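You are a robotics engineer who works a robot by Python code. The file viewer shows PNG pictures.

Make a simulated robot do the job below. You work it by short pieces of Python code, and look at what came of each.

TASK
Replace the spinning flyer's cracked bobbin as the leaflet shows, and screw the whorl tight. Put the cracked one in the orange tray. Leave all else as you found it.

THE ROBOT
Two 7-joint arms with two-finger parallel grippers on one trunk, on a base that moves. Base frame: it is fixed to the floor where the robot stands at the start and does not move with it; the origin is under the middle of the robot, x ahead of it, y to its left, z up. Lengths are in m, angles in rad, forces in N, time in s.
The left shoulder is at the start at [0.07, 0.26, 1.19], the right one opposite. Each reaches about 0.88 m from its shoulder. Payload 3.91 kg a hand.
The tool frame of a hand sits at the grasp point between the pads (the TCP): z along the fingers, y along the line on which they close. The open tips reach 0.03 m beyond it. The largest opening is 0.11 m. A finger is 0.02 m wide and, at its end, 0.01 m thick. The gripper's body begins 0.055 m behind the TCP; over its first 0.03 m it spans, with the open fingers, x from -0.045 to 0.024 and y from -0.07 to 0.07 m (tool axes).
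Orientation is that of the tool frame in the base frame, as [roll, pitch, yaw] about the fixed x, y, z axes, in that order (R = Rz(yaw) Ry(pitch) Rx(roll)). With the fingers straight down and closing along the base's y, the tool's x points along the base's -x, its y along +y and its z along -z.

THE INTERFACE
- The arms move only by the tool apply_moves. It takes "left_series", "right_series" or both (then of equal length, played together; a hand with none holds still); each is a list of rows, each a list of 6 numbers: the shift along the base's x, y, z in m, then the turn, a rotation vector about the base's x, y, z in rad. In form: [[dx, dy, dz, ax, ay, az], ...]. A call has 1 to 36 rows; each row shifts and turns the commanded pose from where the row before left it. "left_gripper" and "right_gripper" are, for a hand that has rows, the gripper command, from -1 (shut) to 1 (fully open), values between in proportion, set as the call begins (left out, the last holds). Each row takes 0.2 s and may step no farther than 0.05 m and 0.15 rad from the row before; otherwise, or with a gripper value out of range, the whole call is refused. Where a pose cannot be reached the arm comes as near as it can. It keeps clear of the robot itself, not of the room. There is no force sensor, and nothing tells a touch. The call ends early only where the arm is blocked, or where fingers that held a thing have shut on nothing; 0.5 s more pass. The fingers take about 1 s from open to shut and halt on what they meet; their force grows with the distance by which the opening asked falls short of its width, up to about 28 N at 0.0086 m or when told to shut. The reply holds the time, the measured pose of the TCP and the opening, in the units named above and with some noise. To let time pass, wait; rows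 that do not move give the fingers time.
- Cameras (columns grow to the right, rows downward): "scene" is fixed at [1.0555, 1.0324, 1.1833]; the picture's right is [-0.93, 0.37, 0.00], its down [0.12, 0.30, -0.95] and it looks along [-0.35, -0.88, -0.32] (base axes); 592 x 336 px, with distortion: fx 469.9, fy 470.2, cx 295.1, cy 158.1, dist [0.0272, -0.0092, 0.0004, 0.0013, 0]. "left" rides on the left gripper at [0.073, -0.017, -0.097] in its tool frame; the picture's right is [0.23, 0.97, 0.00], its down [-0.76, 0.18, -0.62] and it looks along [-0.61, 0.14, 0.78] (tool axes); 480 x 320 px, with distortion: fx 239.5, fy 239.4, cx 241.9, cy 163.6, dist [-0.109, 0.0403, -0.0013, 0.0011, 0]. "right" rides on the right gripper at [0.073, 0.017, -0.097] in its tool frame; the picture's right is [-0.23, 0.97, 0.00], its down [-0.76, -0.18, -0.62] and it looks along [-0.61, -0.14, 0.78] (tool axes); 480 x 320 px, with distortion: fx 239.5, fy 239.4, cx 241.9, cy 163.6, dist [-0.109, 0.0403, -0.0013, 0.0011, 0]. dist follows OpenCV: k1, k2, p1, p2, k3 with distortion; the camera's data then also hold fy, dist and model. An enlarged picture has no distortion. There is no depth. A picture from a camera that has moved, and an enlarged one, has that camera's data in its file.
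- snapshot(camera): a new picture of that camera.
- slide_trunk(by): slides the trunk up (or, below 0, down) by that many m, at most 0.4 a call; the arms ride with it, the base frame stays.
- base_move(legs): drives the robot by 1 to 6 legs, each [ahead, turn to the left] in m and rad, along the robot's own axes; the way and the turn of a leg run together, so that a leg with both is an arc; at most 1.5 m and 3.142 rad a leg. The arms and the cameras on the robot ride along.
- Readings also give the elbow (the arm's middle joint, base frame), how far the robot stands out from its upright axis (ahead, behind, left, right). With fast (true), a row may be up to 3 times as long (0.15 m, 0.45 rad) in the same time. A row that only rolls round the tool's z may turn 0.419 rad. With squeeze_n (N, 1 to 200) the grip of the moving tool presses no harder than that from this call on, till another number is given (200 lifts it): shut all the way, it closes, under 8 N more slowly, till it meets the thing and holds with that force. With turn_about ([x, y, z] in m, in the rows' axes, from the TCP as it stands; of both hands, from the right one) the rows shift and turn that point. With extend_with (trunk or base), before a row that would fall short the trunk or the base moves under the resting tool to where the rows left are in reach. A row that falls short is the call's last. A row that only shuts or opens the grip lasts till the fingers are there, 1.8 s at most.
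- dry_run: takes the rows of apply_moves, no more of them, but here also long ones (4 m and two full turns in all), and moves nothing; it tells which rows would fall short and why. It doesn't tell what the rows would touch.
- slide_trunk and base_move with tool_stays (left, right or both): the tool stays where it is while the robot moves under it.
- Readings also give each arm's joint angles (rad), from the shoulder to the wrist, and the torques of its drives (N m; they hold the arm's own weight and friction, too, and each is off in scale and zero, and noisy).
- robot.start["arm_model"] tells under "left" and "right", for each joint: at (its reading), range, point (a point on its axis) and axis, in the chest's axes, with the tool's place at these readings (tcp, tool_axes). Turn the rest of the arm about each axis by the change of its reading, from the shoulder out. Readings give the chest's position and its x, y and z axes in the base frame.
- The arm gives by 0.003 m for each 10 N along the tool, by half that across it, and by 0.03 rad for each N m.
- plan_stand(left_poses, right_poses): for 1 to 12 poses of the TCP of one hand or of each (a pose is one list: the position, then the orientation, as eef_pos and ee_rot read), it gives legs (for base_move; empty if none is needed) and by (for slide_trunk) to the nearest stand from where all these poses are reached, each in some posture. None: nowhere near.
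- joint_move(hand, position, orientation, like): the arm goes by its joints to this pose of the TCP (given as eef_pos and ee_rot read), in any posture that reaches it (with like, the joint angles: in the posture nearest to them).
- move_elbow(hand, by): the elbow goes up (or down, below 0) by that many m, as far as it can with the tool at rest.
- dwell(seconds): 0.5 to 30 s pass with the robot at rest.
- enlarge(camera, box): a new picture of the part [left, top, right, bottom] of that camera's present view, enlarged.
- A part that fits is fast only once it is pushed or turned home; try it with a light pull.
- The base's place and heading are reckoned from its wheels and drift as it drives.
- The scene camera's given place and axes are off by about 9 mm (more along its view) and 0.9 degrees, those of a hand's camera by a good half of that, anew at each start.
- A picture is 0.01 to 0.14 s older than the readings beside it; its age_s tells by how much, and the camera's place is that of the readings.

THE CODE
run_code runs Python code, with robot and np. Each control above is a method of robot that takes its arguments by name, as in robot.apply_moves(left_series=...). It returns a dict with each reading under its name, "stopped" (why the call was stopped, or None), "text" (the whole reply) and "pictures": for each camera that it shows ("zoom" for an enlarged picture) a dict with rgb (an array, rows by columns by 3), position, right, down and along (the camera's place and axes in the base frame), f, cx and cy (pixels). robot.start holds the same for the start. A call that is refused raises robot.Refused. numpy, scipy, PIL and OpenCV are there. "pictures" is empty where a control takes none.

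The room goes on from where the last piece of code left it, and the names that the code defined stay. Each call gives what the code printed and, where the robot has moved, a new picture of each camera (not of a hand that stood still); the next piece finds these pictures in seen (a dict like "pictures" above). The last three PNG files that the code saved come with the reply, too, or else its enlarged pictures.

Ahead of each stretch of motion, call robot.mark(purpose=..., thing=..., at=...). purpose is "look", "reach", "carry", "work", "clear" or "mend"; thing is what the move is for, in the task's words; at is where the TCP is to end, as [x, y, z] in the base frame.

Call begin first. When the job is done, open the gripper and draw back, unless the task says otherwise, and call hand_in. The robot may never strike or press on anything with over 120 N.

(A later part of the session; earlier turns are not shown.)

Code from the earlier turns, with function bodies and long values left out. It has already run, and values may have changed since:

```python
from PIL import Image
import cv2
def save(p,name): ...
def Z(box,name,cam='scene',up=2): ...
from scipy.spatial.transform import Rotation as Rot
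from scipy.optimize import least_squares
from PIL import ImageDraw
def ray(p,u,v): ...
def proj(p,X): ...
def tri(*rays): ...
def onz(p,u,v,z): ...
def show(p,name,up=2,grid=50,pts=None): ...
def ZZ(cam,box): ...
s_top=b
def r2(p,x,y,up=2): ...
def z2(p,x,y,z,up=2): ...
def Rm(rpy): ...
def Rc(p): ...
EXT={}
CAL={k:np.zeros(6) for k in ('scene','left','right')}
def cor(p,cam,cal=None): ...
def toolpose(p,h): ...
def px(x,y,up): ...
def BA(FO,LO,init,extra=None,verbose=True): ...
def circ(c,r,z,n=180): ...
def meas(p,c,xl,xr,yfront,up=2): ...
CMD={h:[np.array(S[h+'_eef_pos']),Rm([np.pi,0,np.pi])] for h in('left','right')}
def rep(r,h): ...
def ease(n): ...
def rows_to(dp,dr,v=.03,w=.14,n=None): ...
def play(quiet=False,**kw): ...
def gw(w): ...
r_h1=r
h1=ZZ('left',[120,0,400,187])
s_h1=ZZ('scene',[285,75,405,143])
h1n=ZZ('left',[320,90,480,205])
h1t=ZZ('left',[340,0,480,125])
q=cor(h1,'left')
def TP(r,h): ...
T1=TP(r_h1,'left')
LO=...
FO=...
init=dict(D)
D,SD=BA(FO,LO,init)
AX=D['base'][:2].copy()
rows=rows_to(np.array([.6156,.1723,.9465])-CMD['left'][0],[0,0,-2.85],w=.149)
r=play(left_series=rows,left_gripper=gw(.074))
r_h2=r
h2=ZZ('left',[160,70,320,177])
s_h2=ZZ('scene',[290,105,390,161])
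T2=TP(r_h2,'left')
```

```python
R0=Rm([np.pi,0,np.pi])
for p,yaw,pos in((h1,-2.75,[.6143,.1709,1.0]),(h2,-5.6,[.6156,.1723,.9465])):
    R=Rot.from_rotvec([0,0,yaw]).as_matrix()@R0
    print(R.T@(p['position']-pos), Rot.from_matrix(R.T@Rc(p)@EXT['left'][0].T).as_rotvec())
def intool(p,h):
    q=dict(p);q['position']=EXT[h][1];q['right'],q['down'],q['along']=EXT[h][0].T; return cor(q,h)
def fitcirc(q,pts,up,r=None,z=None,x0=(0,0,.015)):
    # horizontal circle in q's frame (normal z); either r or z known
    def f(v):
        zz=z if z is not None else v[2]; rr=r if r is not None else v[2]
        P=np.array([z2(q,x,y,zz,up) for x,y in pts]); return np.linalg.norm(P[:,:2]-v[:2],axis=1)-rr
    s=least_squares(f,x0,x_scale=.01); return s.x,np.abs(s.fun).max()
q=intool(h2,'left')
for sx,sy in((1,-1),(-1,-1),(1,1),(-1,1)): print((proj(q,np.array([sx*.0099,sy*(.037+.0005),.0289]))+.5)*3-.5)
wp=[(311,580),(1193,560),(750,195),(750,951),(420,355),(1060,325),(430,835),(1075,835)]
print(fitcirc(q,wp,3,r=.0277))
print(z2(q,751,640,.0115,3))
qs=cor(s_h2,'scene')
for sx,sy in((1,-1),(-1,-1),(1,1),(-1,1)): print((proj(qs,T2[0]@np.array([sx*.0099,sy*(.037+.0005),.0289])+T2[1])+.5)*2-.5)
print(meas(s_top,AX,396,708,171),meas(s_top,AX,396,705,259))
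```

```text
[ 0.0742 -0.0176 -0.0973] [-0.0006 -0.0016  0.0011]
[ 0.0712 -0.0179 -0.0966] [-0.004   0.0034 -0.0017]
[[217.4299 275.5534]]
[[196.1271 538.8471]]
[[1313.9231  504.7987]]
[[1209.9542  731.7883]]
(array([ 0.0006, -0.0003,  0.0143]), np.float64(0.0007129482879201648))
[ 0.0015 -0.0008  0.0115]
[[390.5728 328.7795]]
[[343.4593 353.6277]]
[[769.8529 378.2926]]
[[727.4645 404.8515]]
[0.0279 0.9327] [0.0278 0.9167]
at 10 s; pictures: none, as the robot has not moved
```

```python
robot.mark(purpose='work',thing='whorl',at=[AX[0],AX[1],.947])
s_ref=ZZ('scene',[290,167,390,223])
r=play(left_series=[[-.0003,-.0005,0,0,0,0]]+[[0]*6]*2,left_gripper=-1)
r=play(left_series=[[0,0,0,0,0,.05]]*5)
def base_shift(p,ref=None):
    ref=ref or s_ref
    g0=cv2.cvtColor(ref['rgb'],cv2.COLOR_RGB2GRAY);g1=cv2.cvtColor(p['rgb'],cv2.COLOR_RGB2GRAY)
    out=[]
    for x,y in [(108,243),(484,218),(64,140),(115,140),(425,128)]:
        t=g0[y-14:y+15,x-14:x+15]; x0=max(0,x-60);y0=max(0,y-40); m=cv2.matchTemplate(g1[y0:y+41,x0:x+61],t,cv2.TM_CCOEFF_NORMED)
        j,i=np.unravel_index(m.argmax(),m.shape); out.append((int(i+x0+14-x),int(j+y0+14-y),round(float(m.max()),2)))
    return out
p=ZZ('scene',[290,167,390,223]); print(base_shift(p))
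show(ZZ('scene',[250,105,450,225]),'z1.png')
h3=ZZ('left',[160,70,320,177]); show(h3,'z0.png',2)
```

```text
left t 10.9 stopped None pos [0.616  0.172  0.9468] cmd [0.6153 0.1718 0.9465] rot err [0.0012 0.001  0.0004] w 0.0544
   q [1.939, 0.175, -2.316, 1.354, -0.974, 0.492, -2.838] tau [25.42, -1.06, 5.33, -4.77, -0.17, -0.18, -0.13] chest 1.1898
left t 12.4 stopped None pos [0.6162 0.1722 0.9469] cmd [0.6153 0.1718 0.9465] rot err [ 0.0022  0.0029 -0.0116] w 0.0544
   q [1.92, 0.187, -2.269, 1.342, -1.025, 0.473, -2.627] tau [26.79, -0.56, 5.79, -5.65, -0.2, -0.29, 0.07] chest 1.1898
[(0, 0, 1.0), (0, 0, 1.0), (0, 0, 1.0), (2, 0, 0.99), (1, -1, 0.97)]
at 12 s; pictures: scene, left, z1.png, z0.png
```

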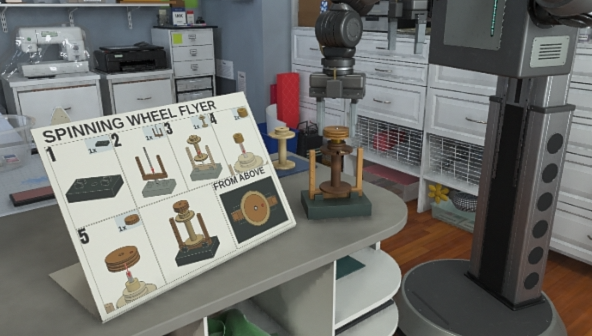

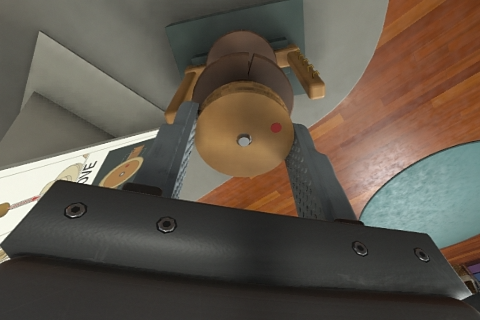

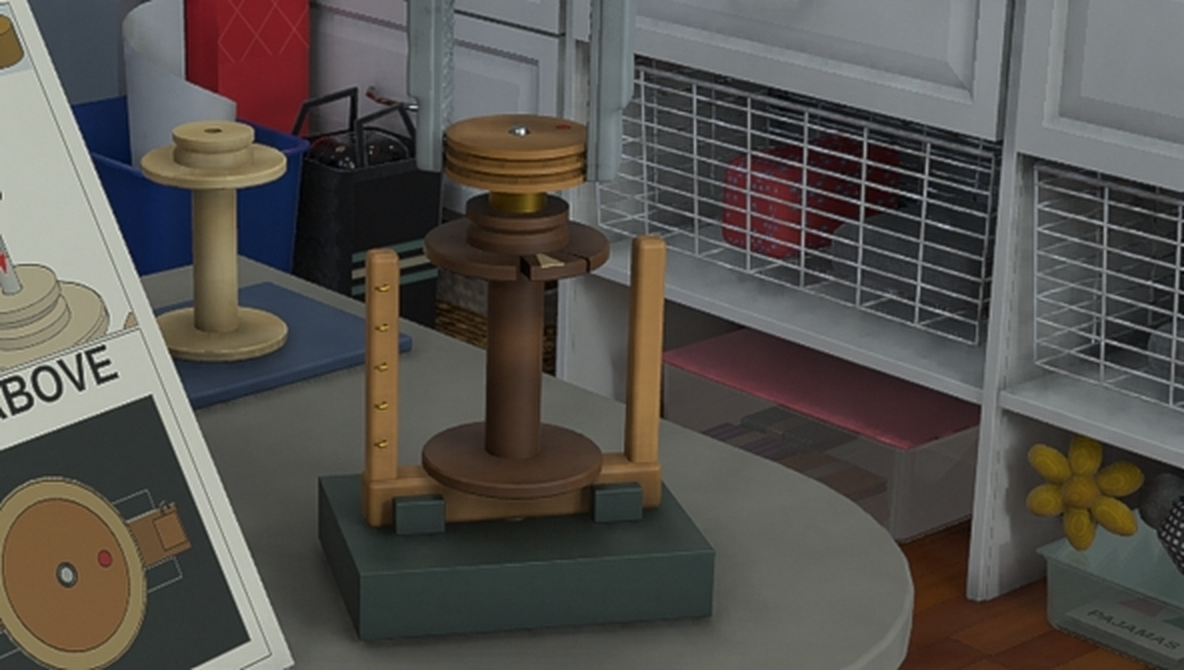

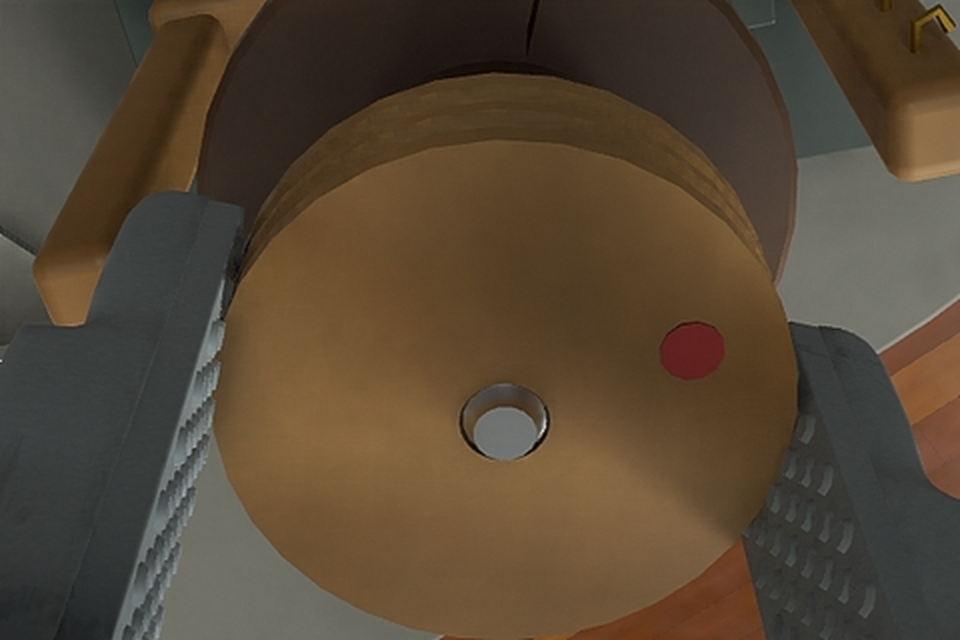

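```python
TURN=.25
def roll(a,dz=0,w=.3,**kw):
    return play(left_series=rows_to([0,0,dz],[0,0,a],w=w),**kw)
try:
    r=roll(np.pi-.25,.0007)
except robot.Refused as e:
    print('refused',e); r=roll(np.pi-.25,.0007,w=.149)
TURN=np.pi
p=ZZ('scene',[290,167,390,223]); print(base_shift(p))
s3=ZZ('scene',[290,105,390,161]); show(s3,'z1.png')
h3=ZZ('left',[160,70,320,177]); show(h3,'z0.png',2)
```

```text
left t 15.3 stopped None pos [0.6164 0.1726 0.9475] cmd [0.6153 0.1718 0.9472] rot err [-0.0039  0.0007 -0.0012] w 0.0544
   q [1.824, 0.237, -2.04, 1.285, -1.241, 0.353, 0.157] tau [27.06, -0.97, 6.36, -4.15, -0.35, -0.55, -0.07] chest 1.1902
[(0, 0, 1.0), (0, 0, 1.0), (0, 0, 1.0), (0, 0, 0.99), (-1, -1, 0.98)]
at 15 s; pictures: scene, left, z1.png, z0.png
```

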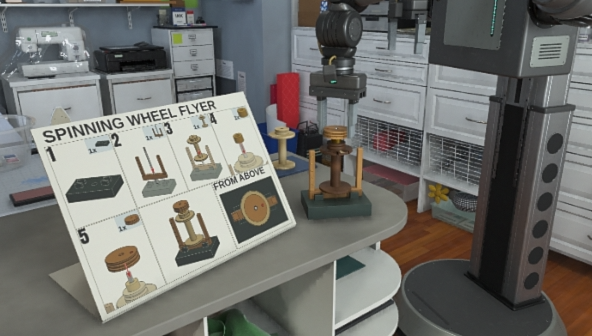

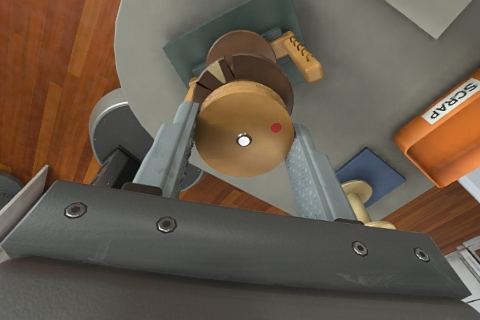

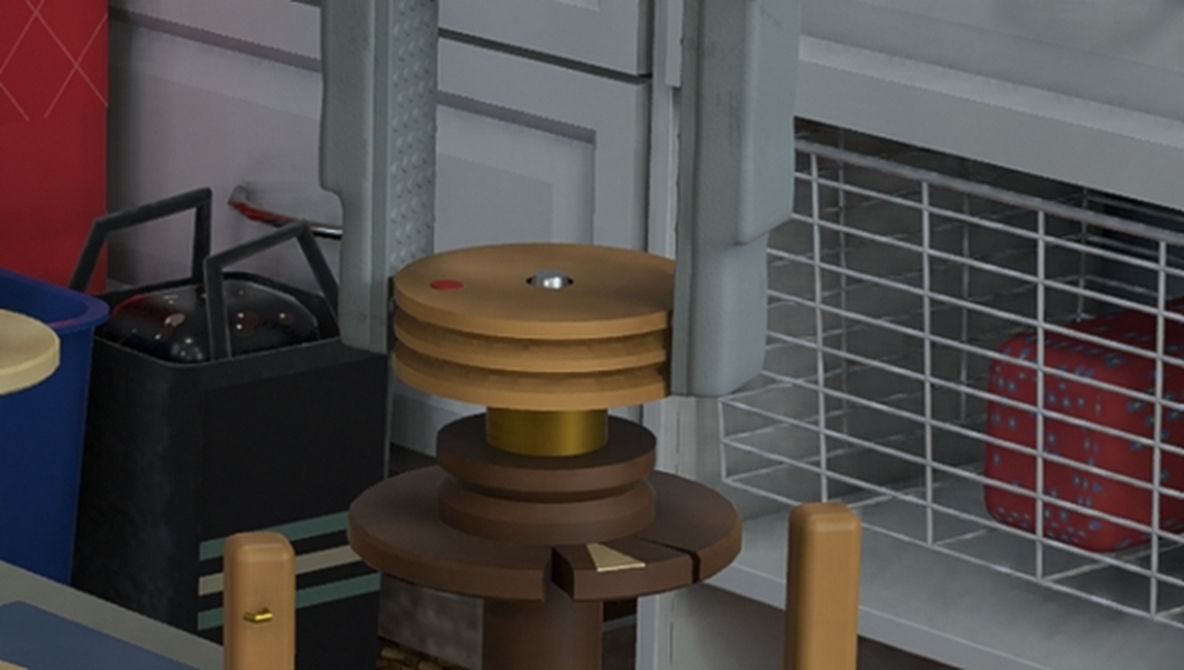

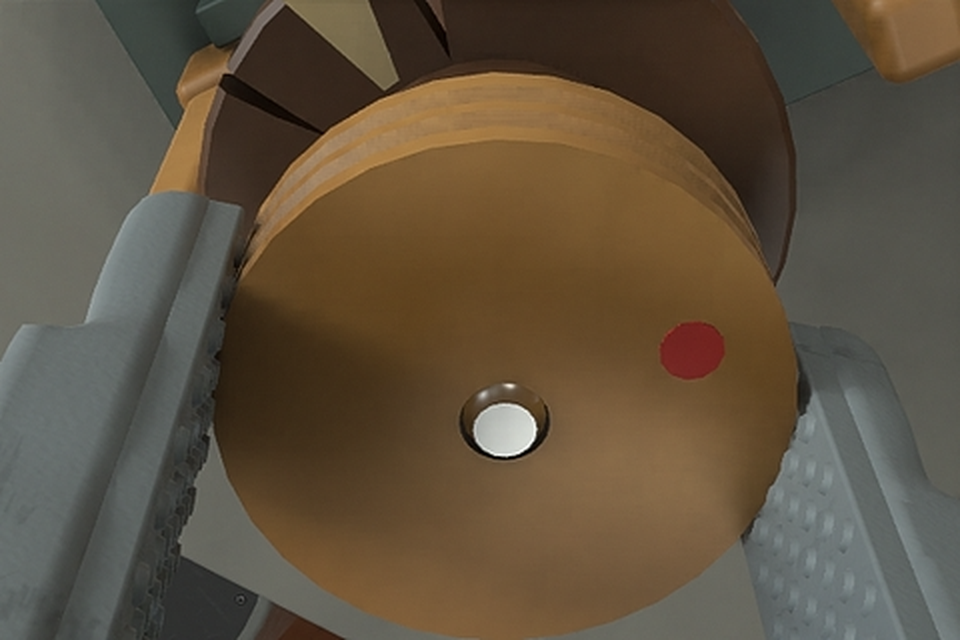

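```python
r=roll(2.8,.0011,w=.35); TURN+=2.8
STR=[]
def look(tag=''):
    p=ZZ('scene',[290,167,390,223]); print(base_shift(p))
    s=ZZ('scene',[305,118,367,153]); h=ZZ('left',[204,110,284,163]); STR.append((TURN,s,h))
    im=Image.new('RGB',(592+480,335)); im.paste(Image.fromarray(s['rgb']),(0,0)); im.paste(Image.fromarray(h['rgb']),(592,0))
    ImageDraw.Draw(im).text((5,5),f'{tag} turn {TURN/2/np.pi:.2f}')
    return im
def stack(ims,name='z0.png'):
    o=Image.new('RGB',(max(i.width for i in ims),sum(i.height for i in ims)));y=0
    for i in ims: o.paste(i,(0,y));y+=i.height
    o.save(name)
stack([look()])
```

```text
left t 18.0 stopped None pos [0.6162 0.1726 0.948 ] cmd [0.6153 0.1718 0.9483] rot err [-0.0009  0.0007 -0.002 ] w 0.0544
   q [1.794, 0.246, -1.97, 1.264, -1.306, 0.309, 2.927] tau [27.64, -0.92, 7.17, -3.15, -0.25, -0.06, -0.05] chest 1.19
[(0, 0, 0.99), (0, 0, 1.0), (0, 0, 1.0), (0, 0, 0.99), (-1, 0, 0.97)]
at 18 s; pictures: scene, left, z0.png
```

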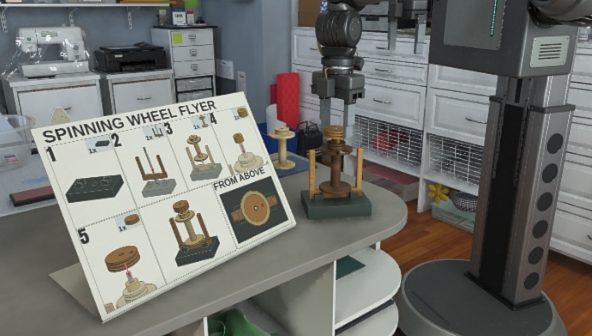

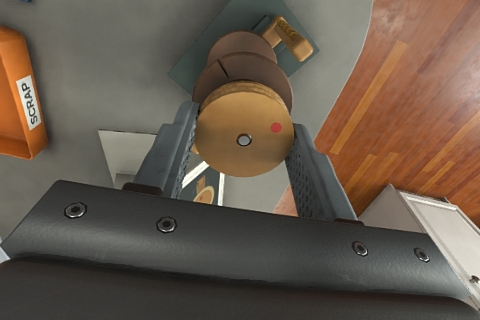

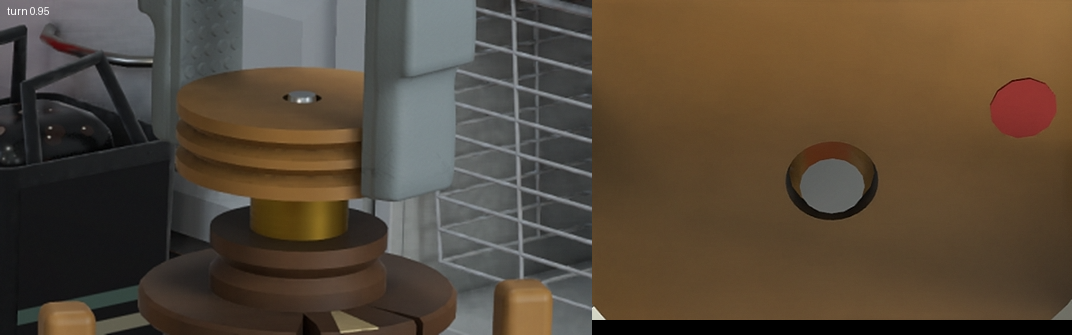

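```python
Z6=[[0.]*6]
def stroke_off():
    global TURN
    play(True,left_series=Z6,left_gripper=gw(.068))
    roll(-5.9,-.0006,w=.41,quiet=True)
    r=play(left_series=Z6,left_gripper=-1)
    r=roll(5.9,.00117+.0006,w=.38); TURN+=5.9
    return r
r=stroke_off(); stack([look()])
```

```text
left t 23.9 stopped None pos [0.6184 0.172  0.9479] cmd [0.6153 0.1718 0.9477] rot err [-0.0012 -0.0011 -0.0012] w 0.0535
   q [1.951, 0.173, -2.332, 1.363, -0.953, 0.501, -2.786] tau [25.51, -1.16, 5.11, -5.0, -0.17, -0.2, -0.13] chest 1.1894
left t 27.9 stopped None pos [0.6159 0.1727 0.9494] cmd [0.6153 0.1718 0.9495] rot err [-0.0024 -0.0009  0.003 ] w 0.0535
   q [1.798, 0.251, -1.97, 1.271, -1.302, 0.311, 2.932] tau [27.37, -1.31, 7.33, -3.65, -0.25, -0.39, -0.07] chest 1.1903
[(0, 0, 1.0), (0, 0, 1.0), (0, 0, 1.0), (1, 0, 0.99), (1, -1, 0.96)]
at 28 s; pictures: scene, z0.png
```

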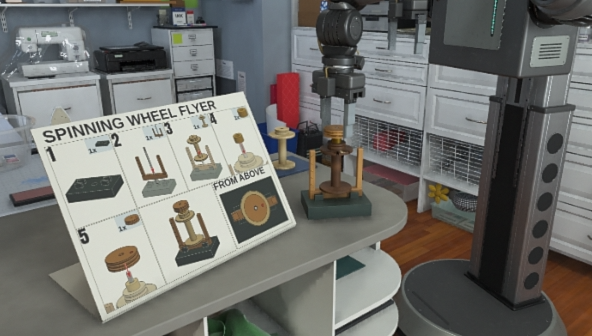

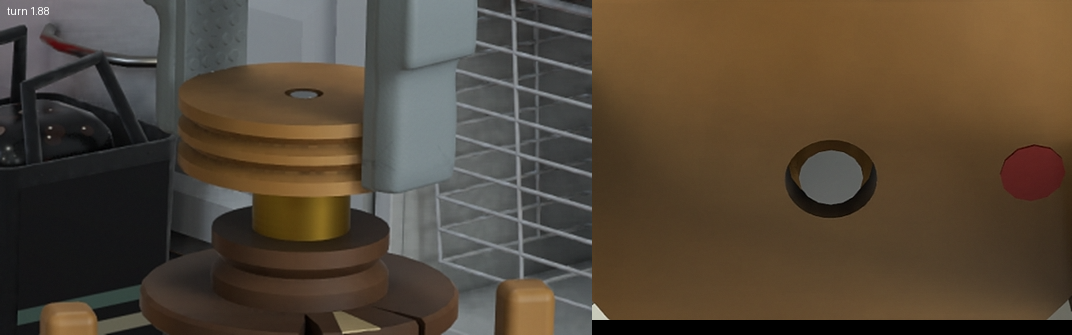

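```python
PULL=.0006
def stroke_off(pull=.001):
    global TURN,PULL
    play(True,left_series=Z6,left_gripper=gw(.068))
    roll(-5.9,-PULL,w=.41,quiet=True)
    r=play(left_series=Z6,left_gripper=-1)
    r=roll(5.9,.00117+pull,w=.38); TURN+=5.9; PULL=pull
    return r
r=stroke_off(); stack([look()])
```

```text
left t 34.5 stopped None pos [0.6164 0.1715 0.952 ] cmd [0.6153 0.1718 0.9489] rot err [ 0.0002 -0.0011 -0.0032] w 0.0547
   q [1.95, 0.175, -2.321, 1.363, -0.967, 0.496, -2.791] tau [27.13, -0.56, 6.1, -4.95, -0.12, -0.14, -0.08] chest 1.1902
left t 38.5 stopped None pos [0.617  0.1726 0.952 ] cmd [0.6153 0.1718 0.951 ] rot err [-0.0021 -0.0018 -0.004 ] w 0.0547
   q [1.805, 0.248, -1.977, 1.269, -1.302, 0.319, 2.929] tau [26.97, -0.35, 6.98, -3.4, -0.24, -0.32, -0.09] chest 1.1895
[(0, 0, 0.99), (0, 0, 1.0), (0, 0, 1.0), (1, -3, 0.97), (0, -4, 0.97)]
at 39 s; pictures: scene, z0.png
```

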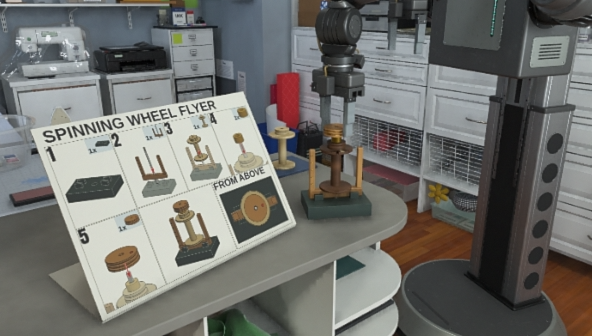

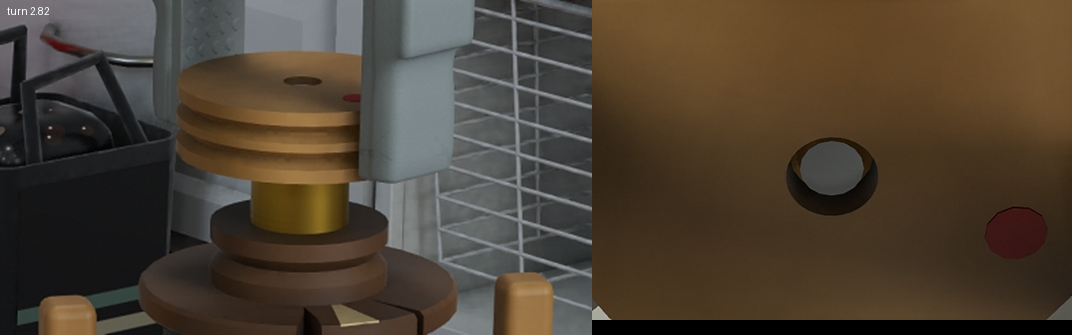

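```python
ims=[]
for i in range(3):
    r=stroke_off(); ims.append(look())
    bs=base_shift(ZZ('scene',[290,167,390,223]))
    if r['stopped'] or (bs[3][1]+bs[4][1])>-4 or abs(bs[0][0])>2: break
stack(ims)
```

```text
left t 45.3 stopped None pos [0.6153 0.1713 0.9523] cmd [0.6153 0.1718 0.95  ] rot err [-0.0019 -0.0003 -0.0052] w 0.0547
   q [1.967, 0.164, -2.361, 1.372, -0.923, 0.518, -2.772] tau [24.85, -0.86, 5.05, -4.99, -0.2, -0.11, -0.06] chest 1.1894
left t 49.4 stopped None pos [0.6172 0.172  0.9516] cmd [0.6153 0.1718 0.9522] rot err [-0.0034  0.002  -0.005 ] w 0.0547
   q [1.794, 0.25, -1.955, 1.264, -1.319, 0.307, 2.916] tau [25.28, -1.45, 6.35, -3.07, -0.32, -0.18, -0.13] chest 1.1902
[(0, 0, 0.99), (0, 0, 1.0), (0, 0, 1.0), (1, 0, 0.99), (0, 0, 0.96)]
at 49 s; pictures: scene, z0.png
```

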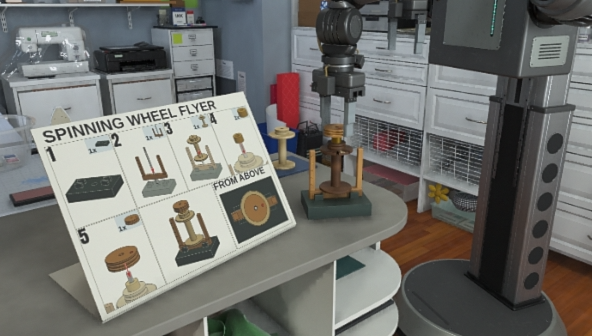

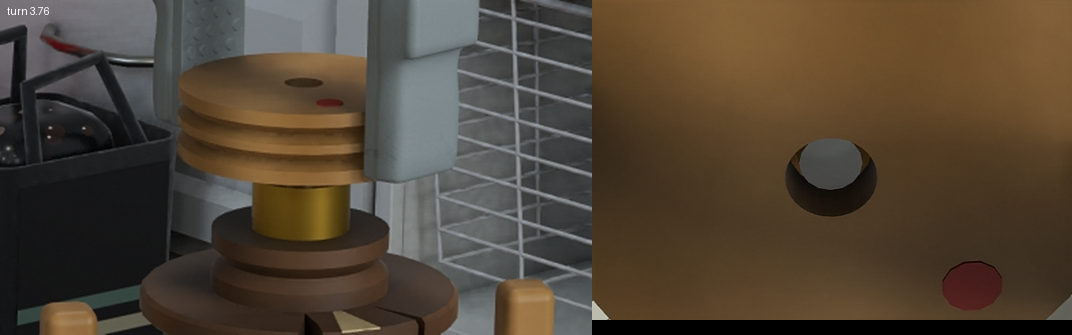

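```python
r=play(left_series=[[0,0,.00125,0,0,0]]*2); PULL+=.0025
stack([look()])
```

```text
left t 50.2 stopped None pos [0.6176 0.1713 0.9539] cmd [0.6153 0.1718 0.9547] rot err [-0.0031  0.001  -0.007 ] w 0.0547
   q [1.798, 0.248, -1.955, 1.26, -1.325, 0.311, 2.915] tau [27.84, -1.18, 7.39, -3.55, -0.27, -0.13, -0.12] chest 1.1901
[(0, 0, 0.99), (0, 0, 1.0), (0, 0, 1.0), (1, -2, 0.98), (0, -4, 0.97)]
at 50 s; pictures: scene, z0.png
```

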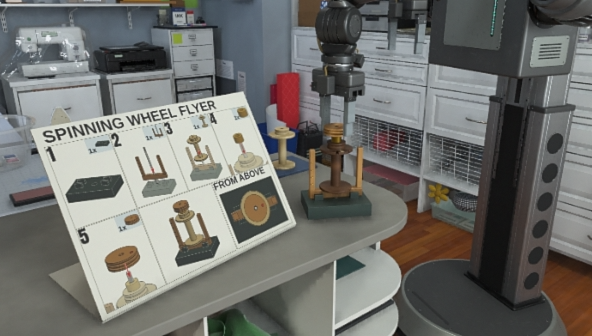

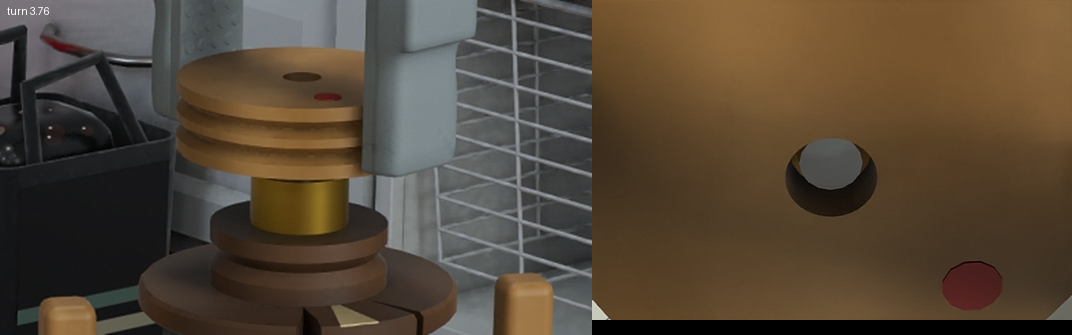

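```python
def depth(h):
    a=h['rgb'][:,234:245].astype(float).mean(1)
    g=a[:,2]; rr=a[:,0]
    d=np.diff(g[140:216]); i=140+np.argmin(d); d2=np.diff(rr[200:240]); j=200+np.argmax(d2)
    return int(j-i)
print([(round(t/2/np.pi,2),depth(h)) for t,s,h in STR])
ims=[]
for i in range(3):
    r=stroke_off(.002); ims.append(look()); dd=depth(STR[-1][2]); print('depth',dd,'expected',7.2*TURN/2/np.pi)
    bs=base_shift(ZZ('scene',[290,167,390,223]))
    if r['stopped'] or abs(dd-7.2*TURN/2/np.pi)>2.5 or abs(bs[0][0])>2: break
stack(ims)
```

```text
[(0.95, 7), (1.88, 14), (2.82, 21), (3.76, 26), (3.76, 27)]
left t 56.3 stopped None pos [0.6159 0.1716 0.9512] cmd [0.6153 0.1718 0.9512] rot err [ 0.0024 -0.0019 -0.0072] w 0.0542
   q [1.967, 0.162, -2.361, 1.372, -0.925, 0.515, -2.772] tau [26.75, -0.55, 5.69, -5.12, -0.17, -0.27, -0.12] chest 1.1901
left t 60.4 stopped None pos [0.6175 0.1729 0.955 ] cmd [0.6153 0.1718 0.9544] rot err [ 0.0015  0.0005 -0.007 ] w 0.0542
   q [1.801, 0.248, -1.96, 1.265, -1.319, 0.311, 2.92] tau [27.09, -1.66, 6.89, -3.41, -0.28, -0.1, -0.14] chest 1.1913
[(0, 0, 0.99), (0, 0, 1.0), (0, 0, 1.0), (0, 0, 1.0), (0, 0, 0.98)]
depth 78 expected 33.85217158290746
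at 60 s; pictures: scene, z0.png
```

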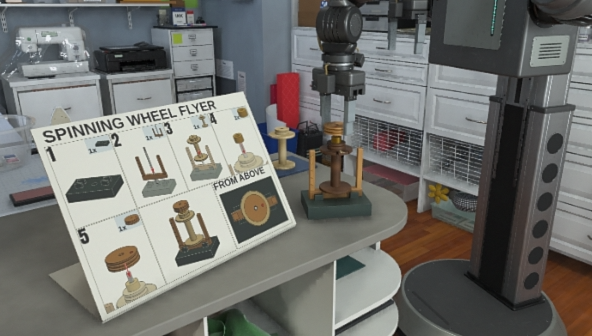

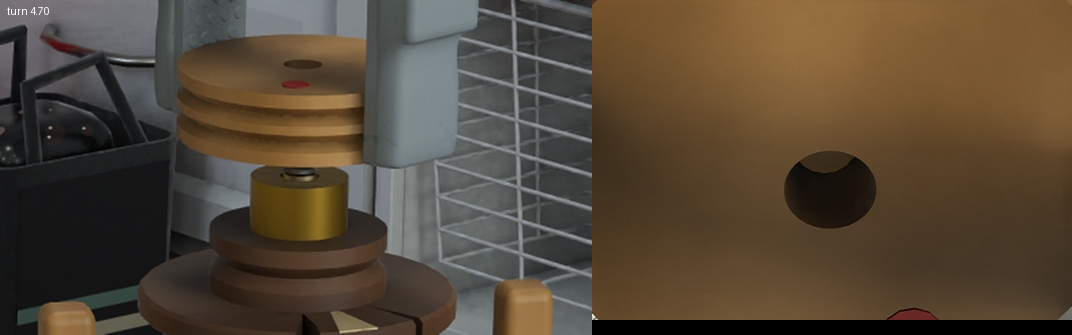

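```python
WH_CMD=(CMD['left'][0].copy(),CMD['left'][1].copy())
robot.mark(purpose='carry',thing='whorl',at=[.56,.04,.779])
r=play(left_series=rows_to([0,0,.022],[0,0,0],v=.006))
print(base_shift(ZZ('scene',[290,167,390,223])))
s4=ZZ('scene',[290,100,390,156]); show(s4,'z0.png')
h4=ZZ('left',[160,70,320,177]); show(h4,'z1.png',2)
def Rg(psi,th):
    z=np.array([np.cos(psi)*np.cos(th),np.sin(psi)*np.cos(th),-np.sin(th)]);x=np.array([np.cos(psi)*np.sin(th),np.sin(psi)*np.sin(th),np.cos(th)])
    return np.stack([x,np.cross(z,x),z],1)
print(robot.dry_run(left_series=[[-.055,-.132,0,0,0,-.35],[0,0,-.197,0,0,0]])['text'])
```

```text
left t 61.8 stopped None pos [0.6157 0.1721 0.9766] cmd [0.6153 0.1718 0.9764] rot err [ 0.0015  0.0005 -0.008 ] w 0.0542
   q [1.869, 0.237, -2.018, 1.283, -1.292, 0.382, 2.937] tau [26.17, -1.53, 6.8, -3.65, -0.29, -0.08, -0.11] chest 1.1892
[(0, 0, 0.99), (0, 0, 1.0), (0, 0, 1.0), (0, 0, 1.0), (0, 0, 0.98)]
every row is in reach
at 62 s; pictures: scene, left, z0.png, z1.png
```

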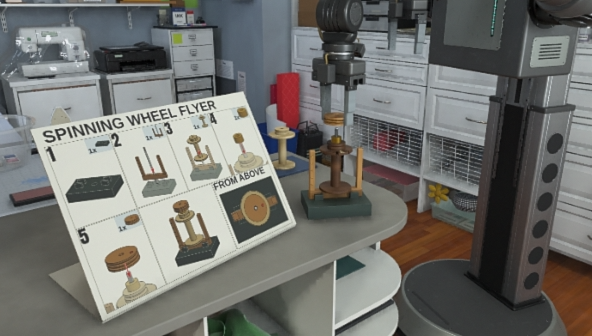

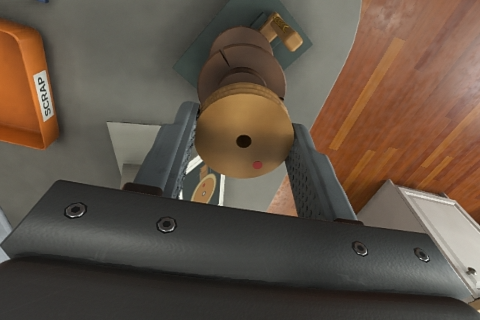

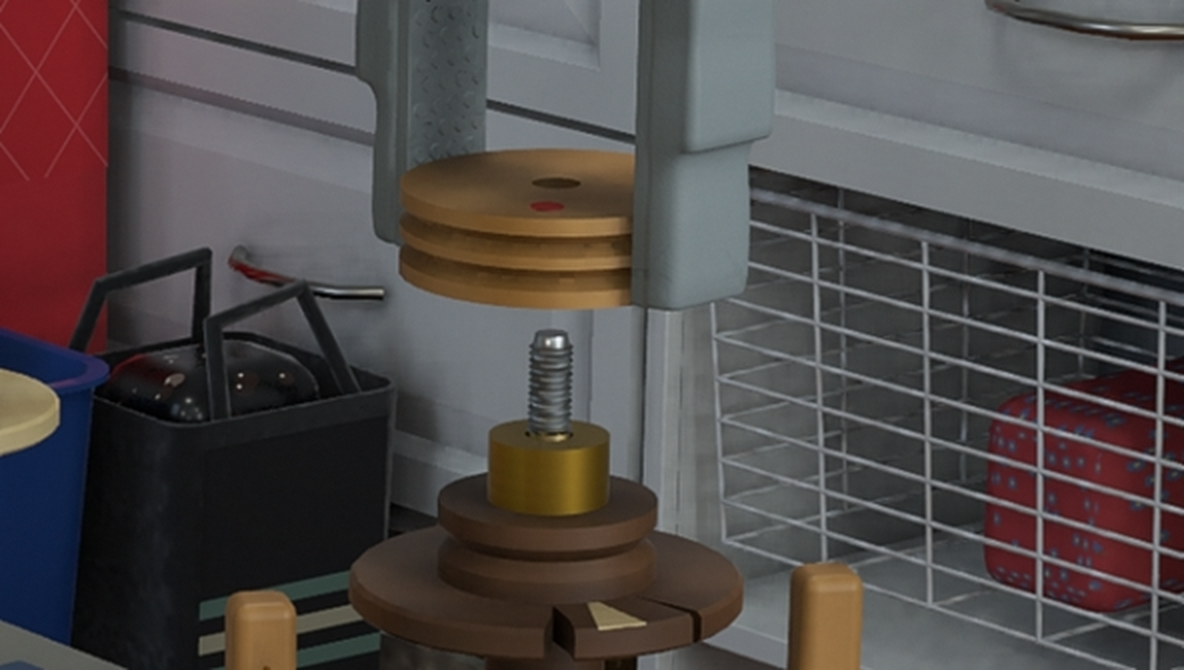

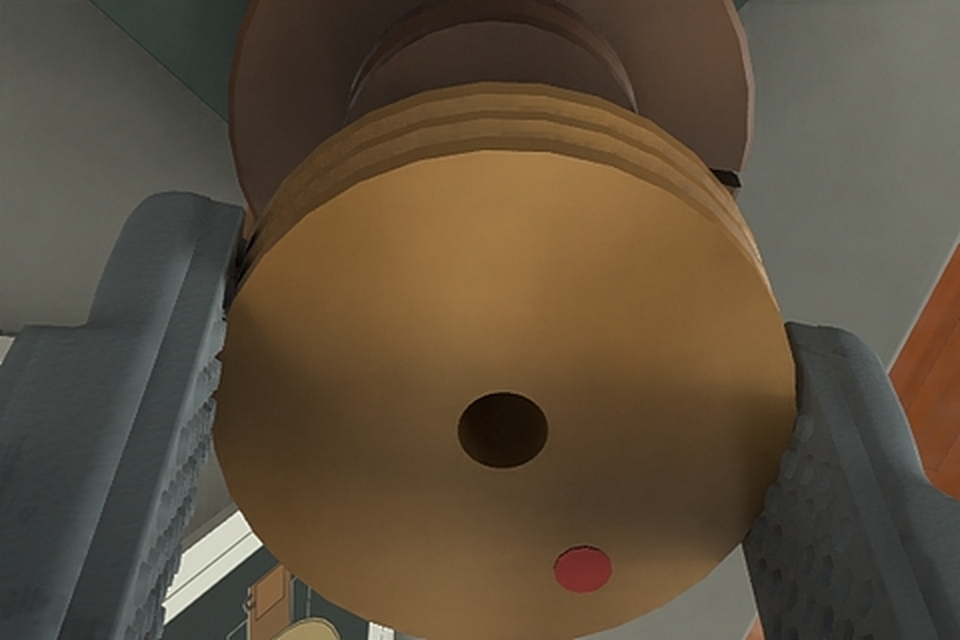

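```python
from scipy.spatial.transform import Slerp
from scipy.ndimage import gaussian_filter1d
def path(h,wps,v=.035,w=.14,blend=.015,n=None,start=None):
    """wps: list of (pos, R or None[, speed]); rounded corners; returns rows"""
    p0,R0_=start or CMD[h]
    Ps=[np.array(p0,float)];Rs=[R0_];Ts=[0.]
    for wp in wps:
        p=np.array(wp[0],float);R=wp[1] if wp[1] is not None else Rs[-1]; vv=wp[2] if len(wp)>2 else v
        a=np.linalg.norm(Rot.from_matrix(R@Rs[-1].T).as_rotvec())
        Ts.append(Ts[-1]+max(np.linalg.norm(p-Ps[-1])/vv,a/w,1e-3));Ps.append(p);Rs.append(R)
    Ts=np.array(Ts);Ps=np.array(Ps)
    m=1
    while np.diff(ease(m)).max()*Ts[-1]>1: m+=1
    n=max(n or 0,m)
    tt=np.linspace(0,Ts[-1],2001); P=np.stack([np.interp(tt,Ts,Ps[:,i]) for i in range(3)],1)
    sg=blend/v/Ts[-1]*2000; pad=min(1999,int(4*sg)+1)
    Pe=np.vstack([2*P[0]-P[pad:0:-1],P,2*P[-1]-P[-2:-pad-2:-1]]); P=gaussian_filter1d(Pe,sg,axis=0)[pad:-pad]
    ts=np.clip(ease(n)*Ts[-1],0,Ts[-1]); PP=np.stack([np.interp(ts,tt,P[:,i]) for i in range(3)],1); PP[0]=Ps[0];PP[-1]=Ps[-1]
    RR=Slerp(Ts,Rot.from_matrix(Rs))(ts)
    return [list(np.r_[PP[i+1]-PP[i],(RR[i+1]*RR[i].inv()).as_rotvec()]) for i in range(n)]
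def Ry_(yaw): return Rot.from_rotvec([0,0,yaw]).as_matrix()@R0
print(Rot.from_matrix(CMD['left'][1]@R0.T).as_rotvec())
WP=np.array([.56,.04,.7792])
rows=path('left',[([.572,.07,.97],Ry_(.05)),([.56,.04,.90],Ry_(-.05)),([.56,.04,.80],None),(WP+[0,0,.003],None,.008)]); print(len(rows))
r=play(left_series=rows)
show(ZZ('scene',[270,130,410,210]),'z0.png')
h5=ZZ('left',[0,0,480,320]); show(h5,'z1.png')
```

```text
[-0.      0.      0.3416]
13
left t 64.8 stopped None pos [0.5616 0.0397 0.7819] cmd [0.56   0.04   0.7822] rot err [ 0.0016 -0.0001 -0.0056] w 0.0542
   q [1.508, -0.037, -2.058, 1.171, -1.098, 0.122, 2.768] tau [24.79, -1.96, 5.99, -2.49, -0.21, -0.2, -0.1] chest 1.1894
at 65 s; pictures: scene, left, z0.png, z1.png
```

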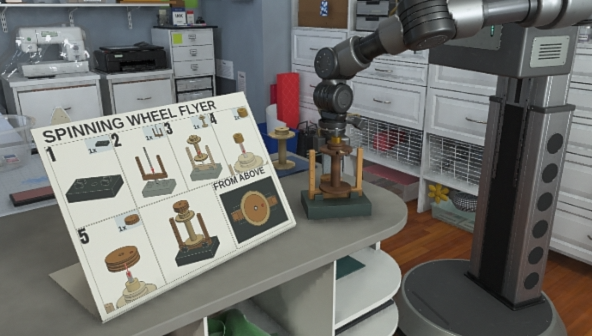

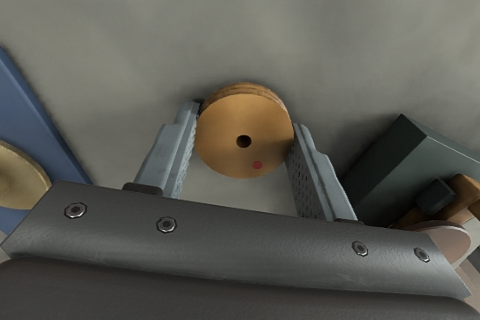

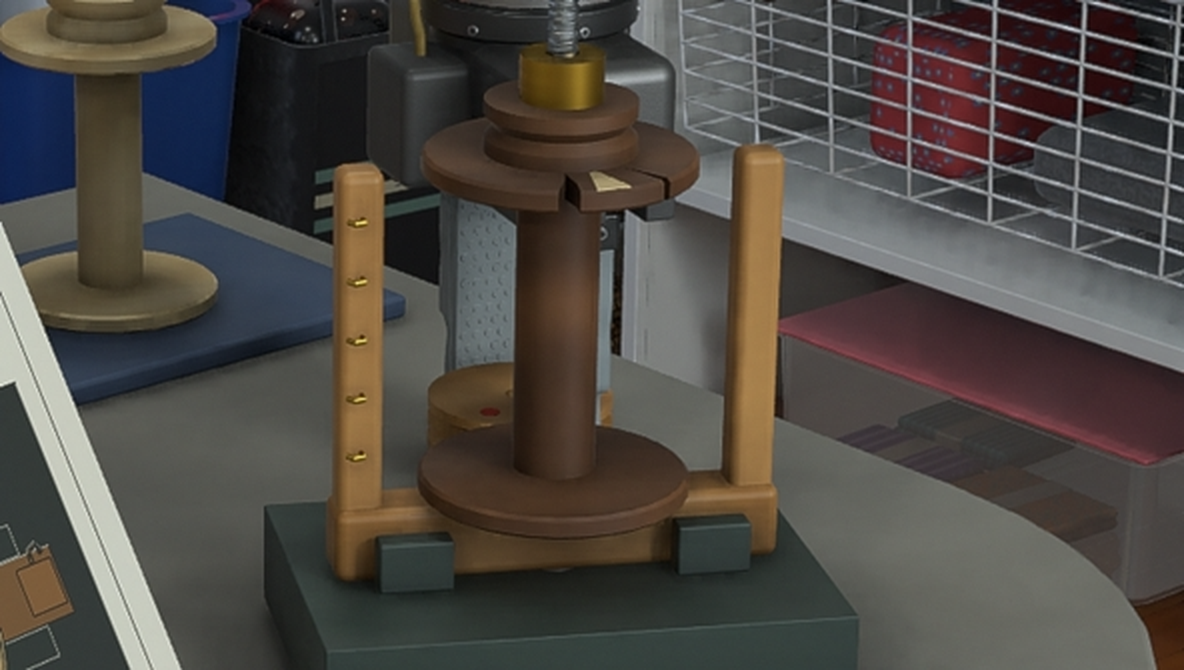

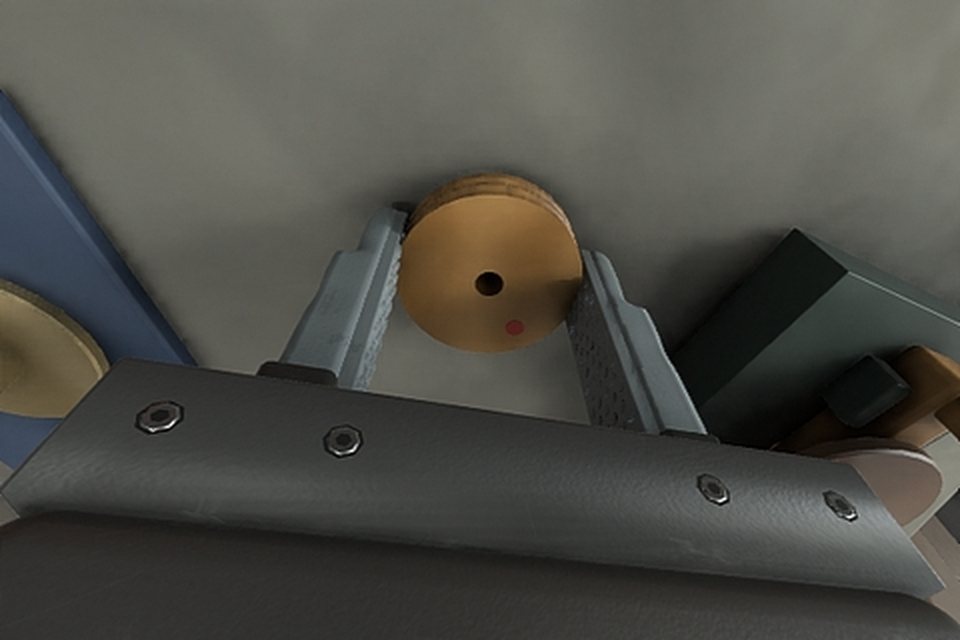

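```python
q=cor(h5,'left'); cx,cy,a_,L,W,H=D['base']; Bmm=np.array([cx-L*np.cos(a_)+W*np.sin(a_),cy-L*np.sin(a_)-W*np.cos(a_)])
print(Bmm,z2(q,796,228,.7487),z2(q,849,271,.7764))
r=play(left_series=[[0,0,-.002,0,0,0],[0,0,-.0015,0,0,0]])
robot.mark(purpose='clear',thing='whorl',at=[.56,.04,.779])
r=play(left_series=Z6,left_gripper=gw(.072))
WP_CMD=(CMD['left'][0].copy(),CMD['left'][1].copy())
h6=ZZ('left',[160,70,320,177]); show(h6,'z1.png',2)
def dr(h,wps,start=None):
    p,R=start or CMD[h]; rows=[]
    for p2,R2 in wps:
        R2=R if R2 is None else R2
        rows.append(list(np.r_[np.array(p2)-p,Rot.from_matrix(R2@R.T).as_rotvec()]));p=np.array(p2);R=R2
    print(np.array(rows)); return robot.dry_run(**{h+'_series':rows})['text']
d2r=np.pi/180
def gp(c,z,R,back=.015): return np.r_[c[:2],z]-R[:,2]*back
Ro=Rg(68*d2r,28*d2r);Rt=Rg(15*d2r,28*d2r)
print(dr('right',[(gp(AX,.845,Ro,.11),Ro),(gp(AX,.845,Ro),Ro),(gp(AX,1.0,Ro),Ro),(gp([.8,-.1],.95,Rt),Rt),(gp([.8,-.1],.80,Rt),Rt)]))
```

```text
[0.5378 0.141 ] [0.536  0.1372 0.7487] [0.5355 0.1361 0.7764]
left t 65.5 stopped None pos [0.5604 0.0395 0.7788] cmd [0.56   0.04   0.7787] rot err [-0.0006  0.     -0.0056] w 0.0542
   q [1.503, -0.035, -2.059, 1.169, -1.094, 0.119, 2.766] tau [24.75, -1.69, 6.05, -2.47, -0.14, -0.14, -0.13] chest 1.1894
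left t 66.1 stopped None pos [0.5607 0.0396 0.7786] cmd [0.56   0.04   0.7787] rot err [-0.0006  0.     -0.0056] w 0.072
   q [1.501, -0.037, -2.059, 1.168, -1.094, 0.119, 2.766] tau [24.79, -2.29, 6.07, -2.27, -0.18, -0.17, -0.11] chest 1.1894
[[ 0.2657  0.1198 -0.1954  1.042   0.7029 -1.7342]
 [ 0.0314  0.0778 -0.0446  0.      0.      0.    ]
 [ 0.      0.      0.155   0.      0.      0.    ]
 [ 0.1756 -0.2642 -0.05    0.     -0.     -0.925 ]
 [ 0.      0.     -0.15    0.      0.      0.    ]]
right hand would fall short: row 1, 2, 3, 4, 5 (row 1: the arm would meet the other arm; short by 0.184 m and 1.117 rad; another posture of the arm reaches the last pose; with extend_with the robot looks for a place from which the rows are in reach)
at 66 s; pictures: scene, left, z1.png
```

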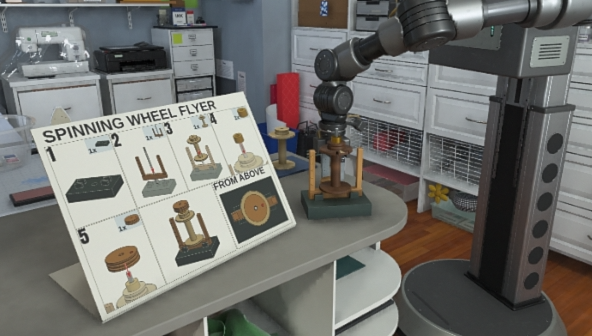

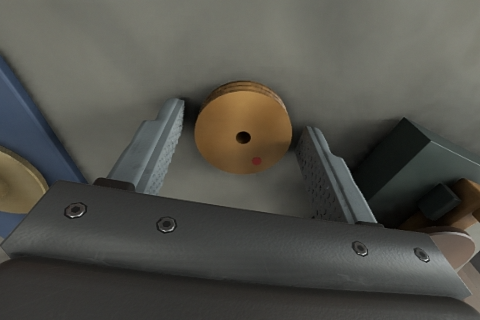

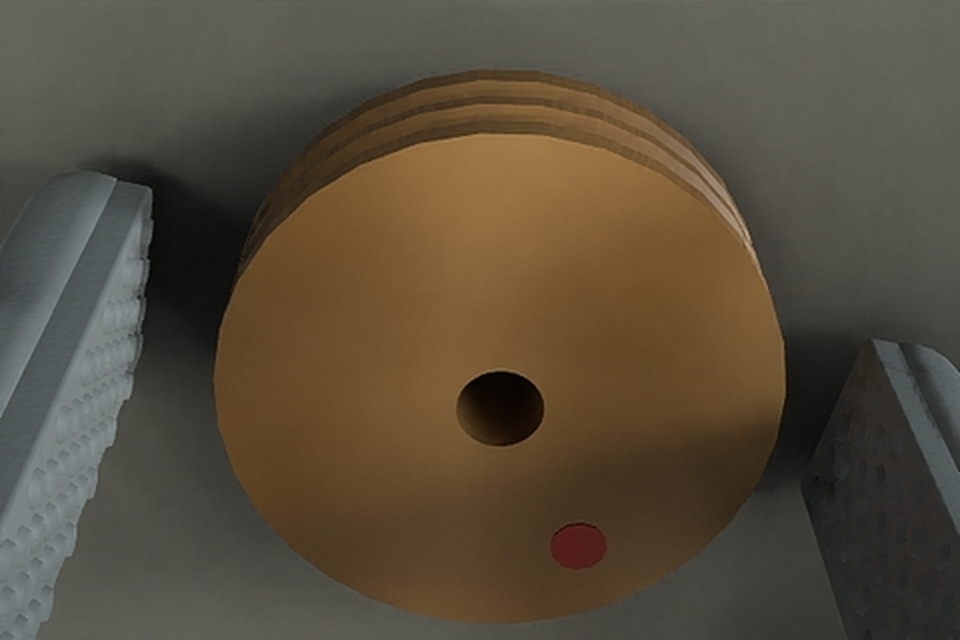

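```python
SP=np.array([.6155,.1718,.9354])
robot.mark(purpose='reach',thing='spacer on the shaft',at=list(SP))
rows=path('left',[([.56,.04,.92],None),([.575,.075,.985],Ry_(-.25)),([SP[0],SP[1],.985],Ry_(-.6))]); print(len(rows))
r=play(left_series=rows)
h7=ZZ('left',[160,50,320,157]); r_h7=r
r=play(left_series=path('left',[(SP,None)],v=.015),left_gripper=gw(.04))
r_h8=r
h8=ZZ('left',[160,70,320,177]); show(h8,'z1.png',2); show(h7,'z2.png',2)
s8=ZZ('scene',[290,105,390,161]); show(s8,'z0.png')
```

```text
12
left t 69.5 stopped None pos [0.6163 0.1716 0.9855] cmd [0.6155 0.1718 0.985 ] rot err [ 0.0021 -0.0051 -0.0076] w 0.072
   q [1.948, 0.211, -2.162, 1.325, -1.162, 0.475, 2.068] tau [25.11, -1.54, 5.95, -4.53, -0.15, -0.21, -0.08] chest 1.1896
left t 70.9 stopped None pos [0.6169 0.1707 0.9358] cmd [0.6155 0.1718 0.9354] rot err [ 0.0024 -0.0029 -0.0076] w 0.0403
   q [1.855, 0.211, -2.164, 1.312, -1.121, 0.398, 2.073] tau [25.81, -0.9, 5.83, -4.01, -0.15, -0.22, -0.12] chest 1.1896
at 71 s; pictures: scene, left, z1.png, z2.png, z0.png
```

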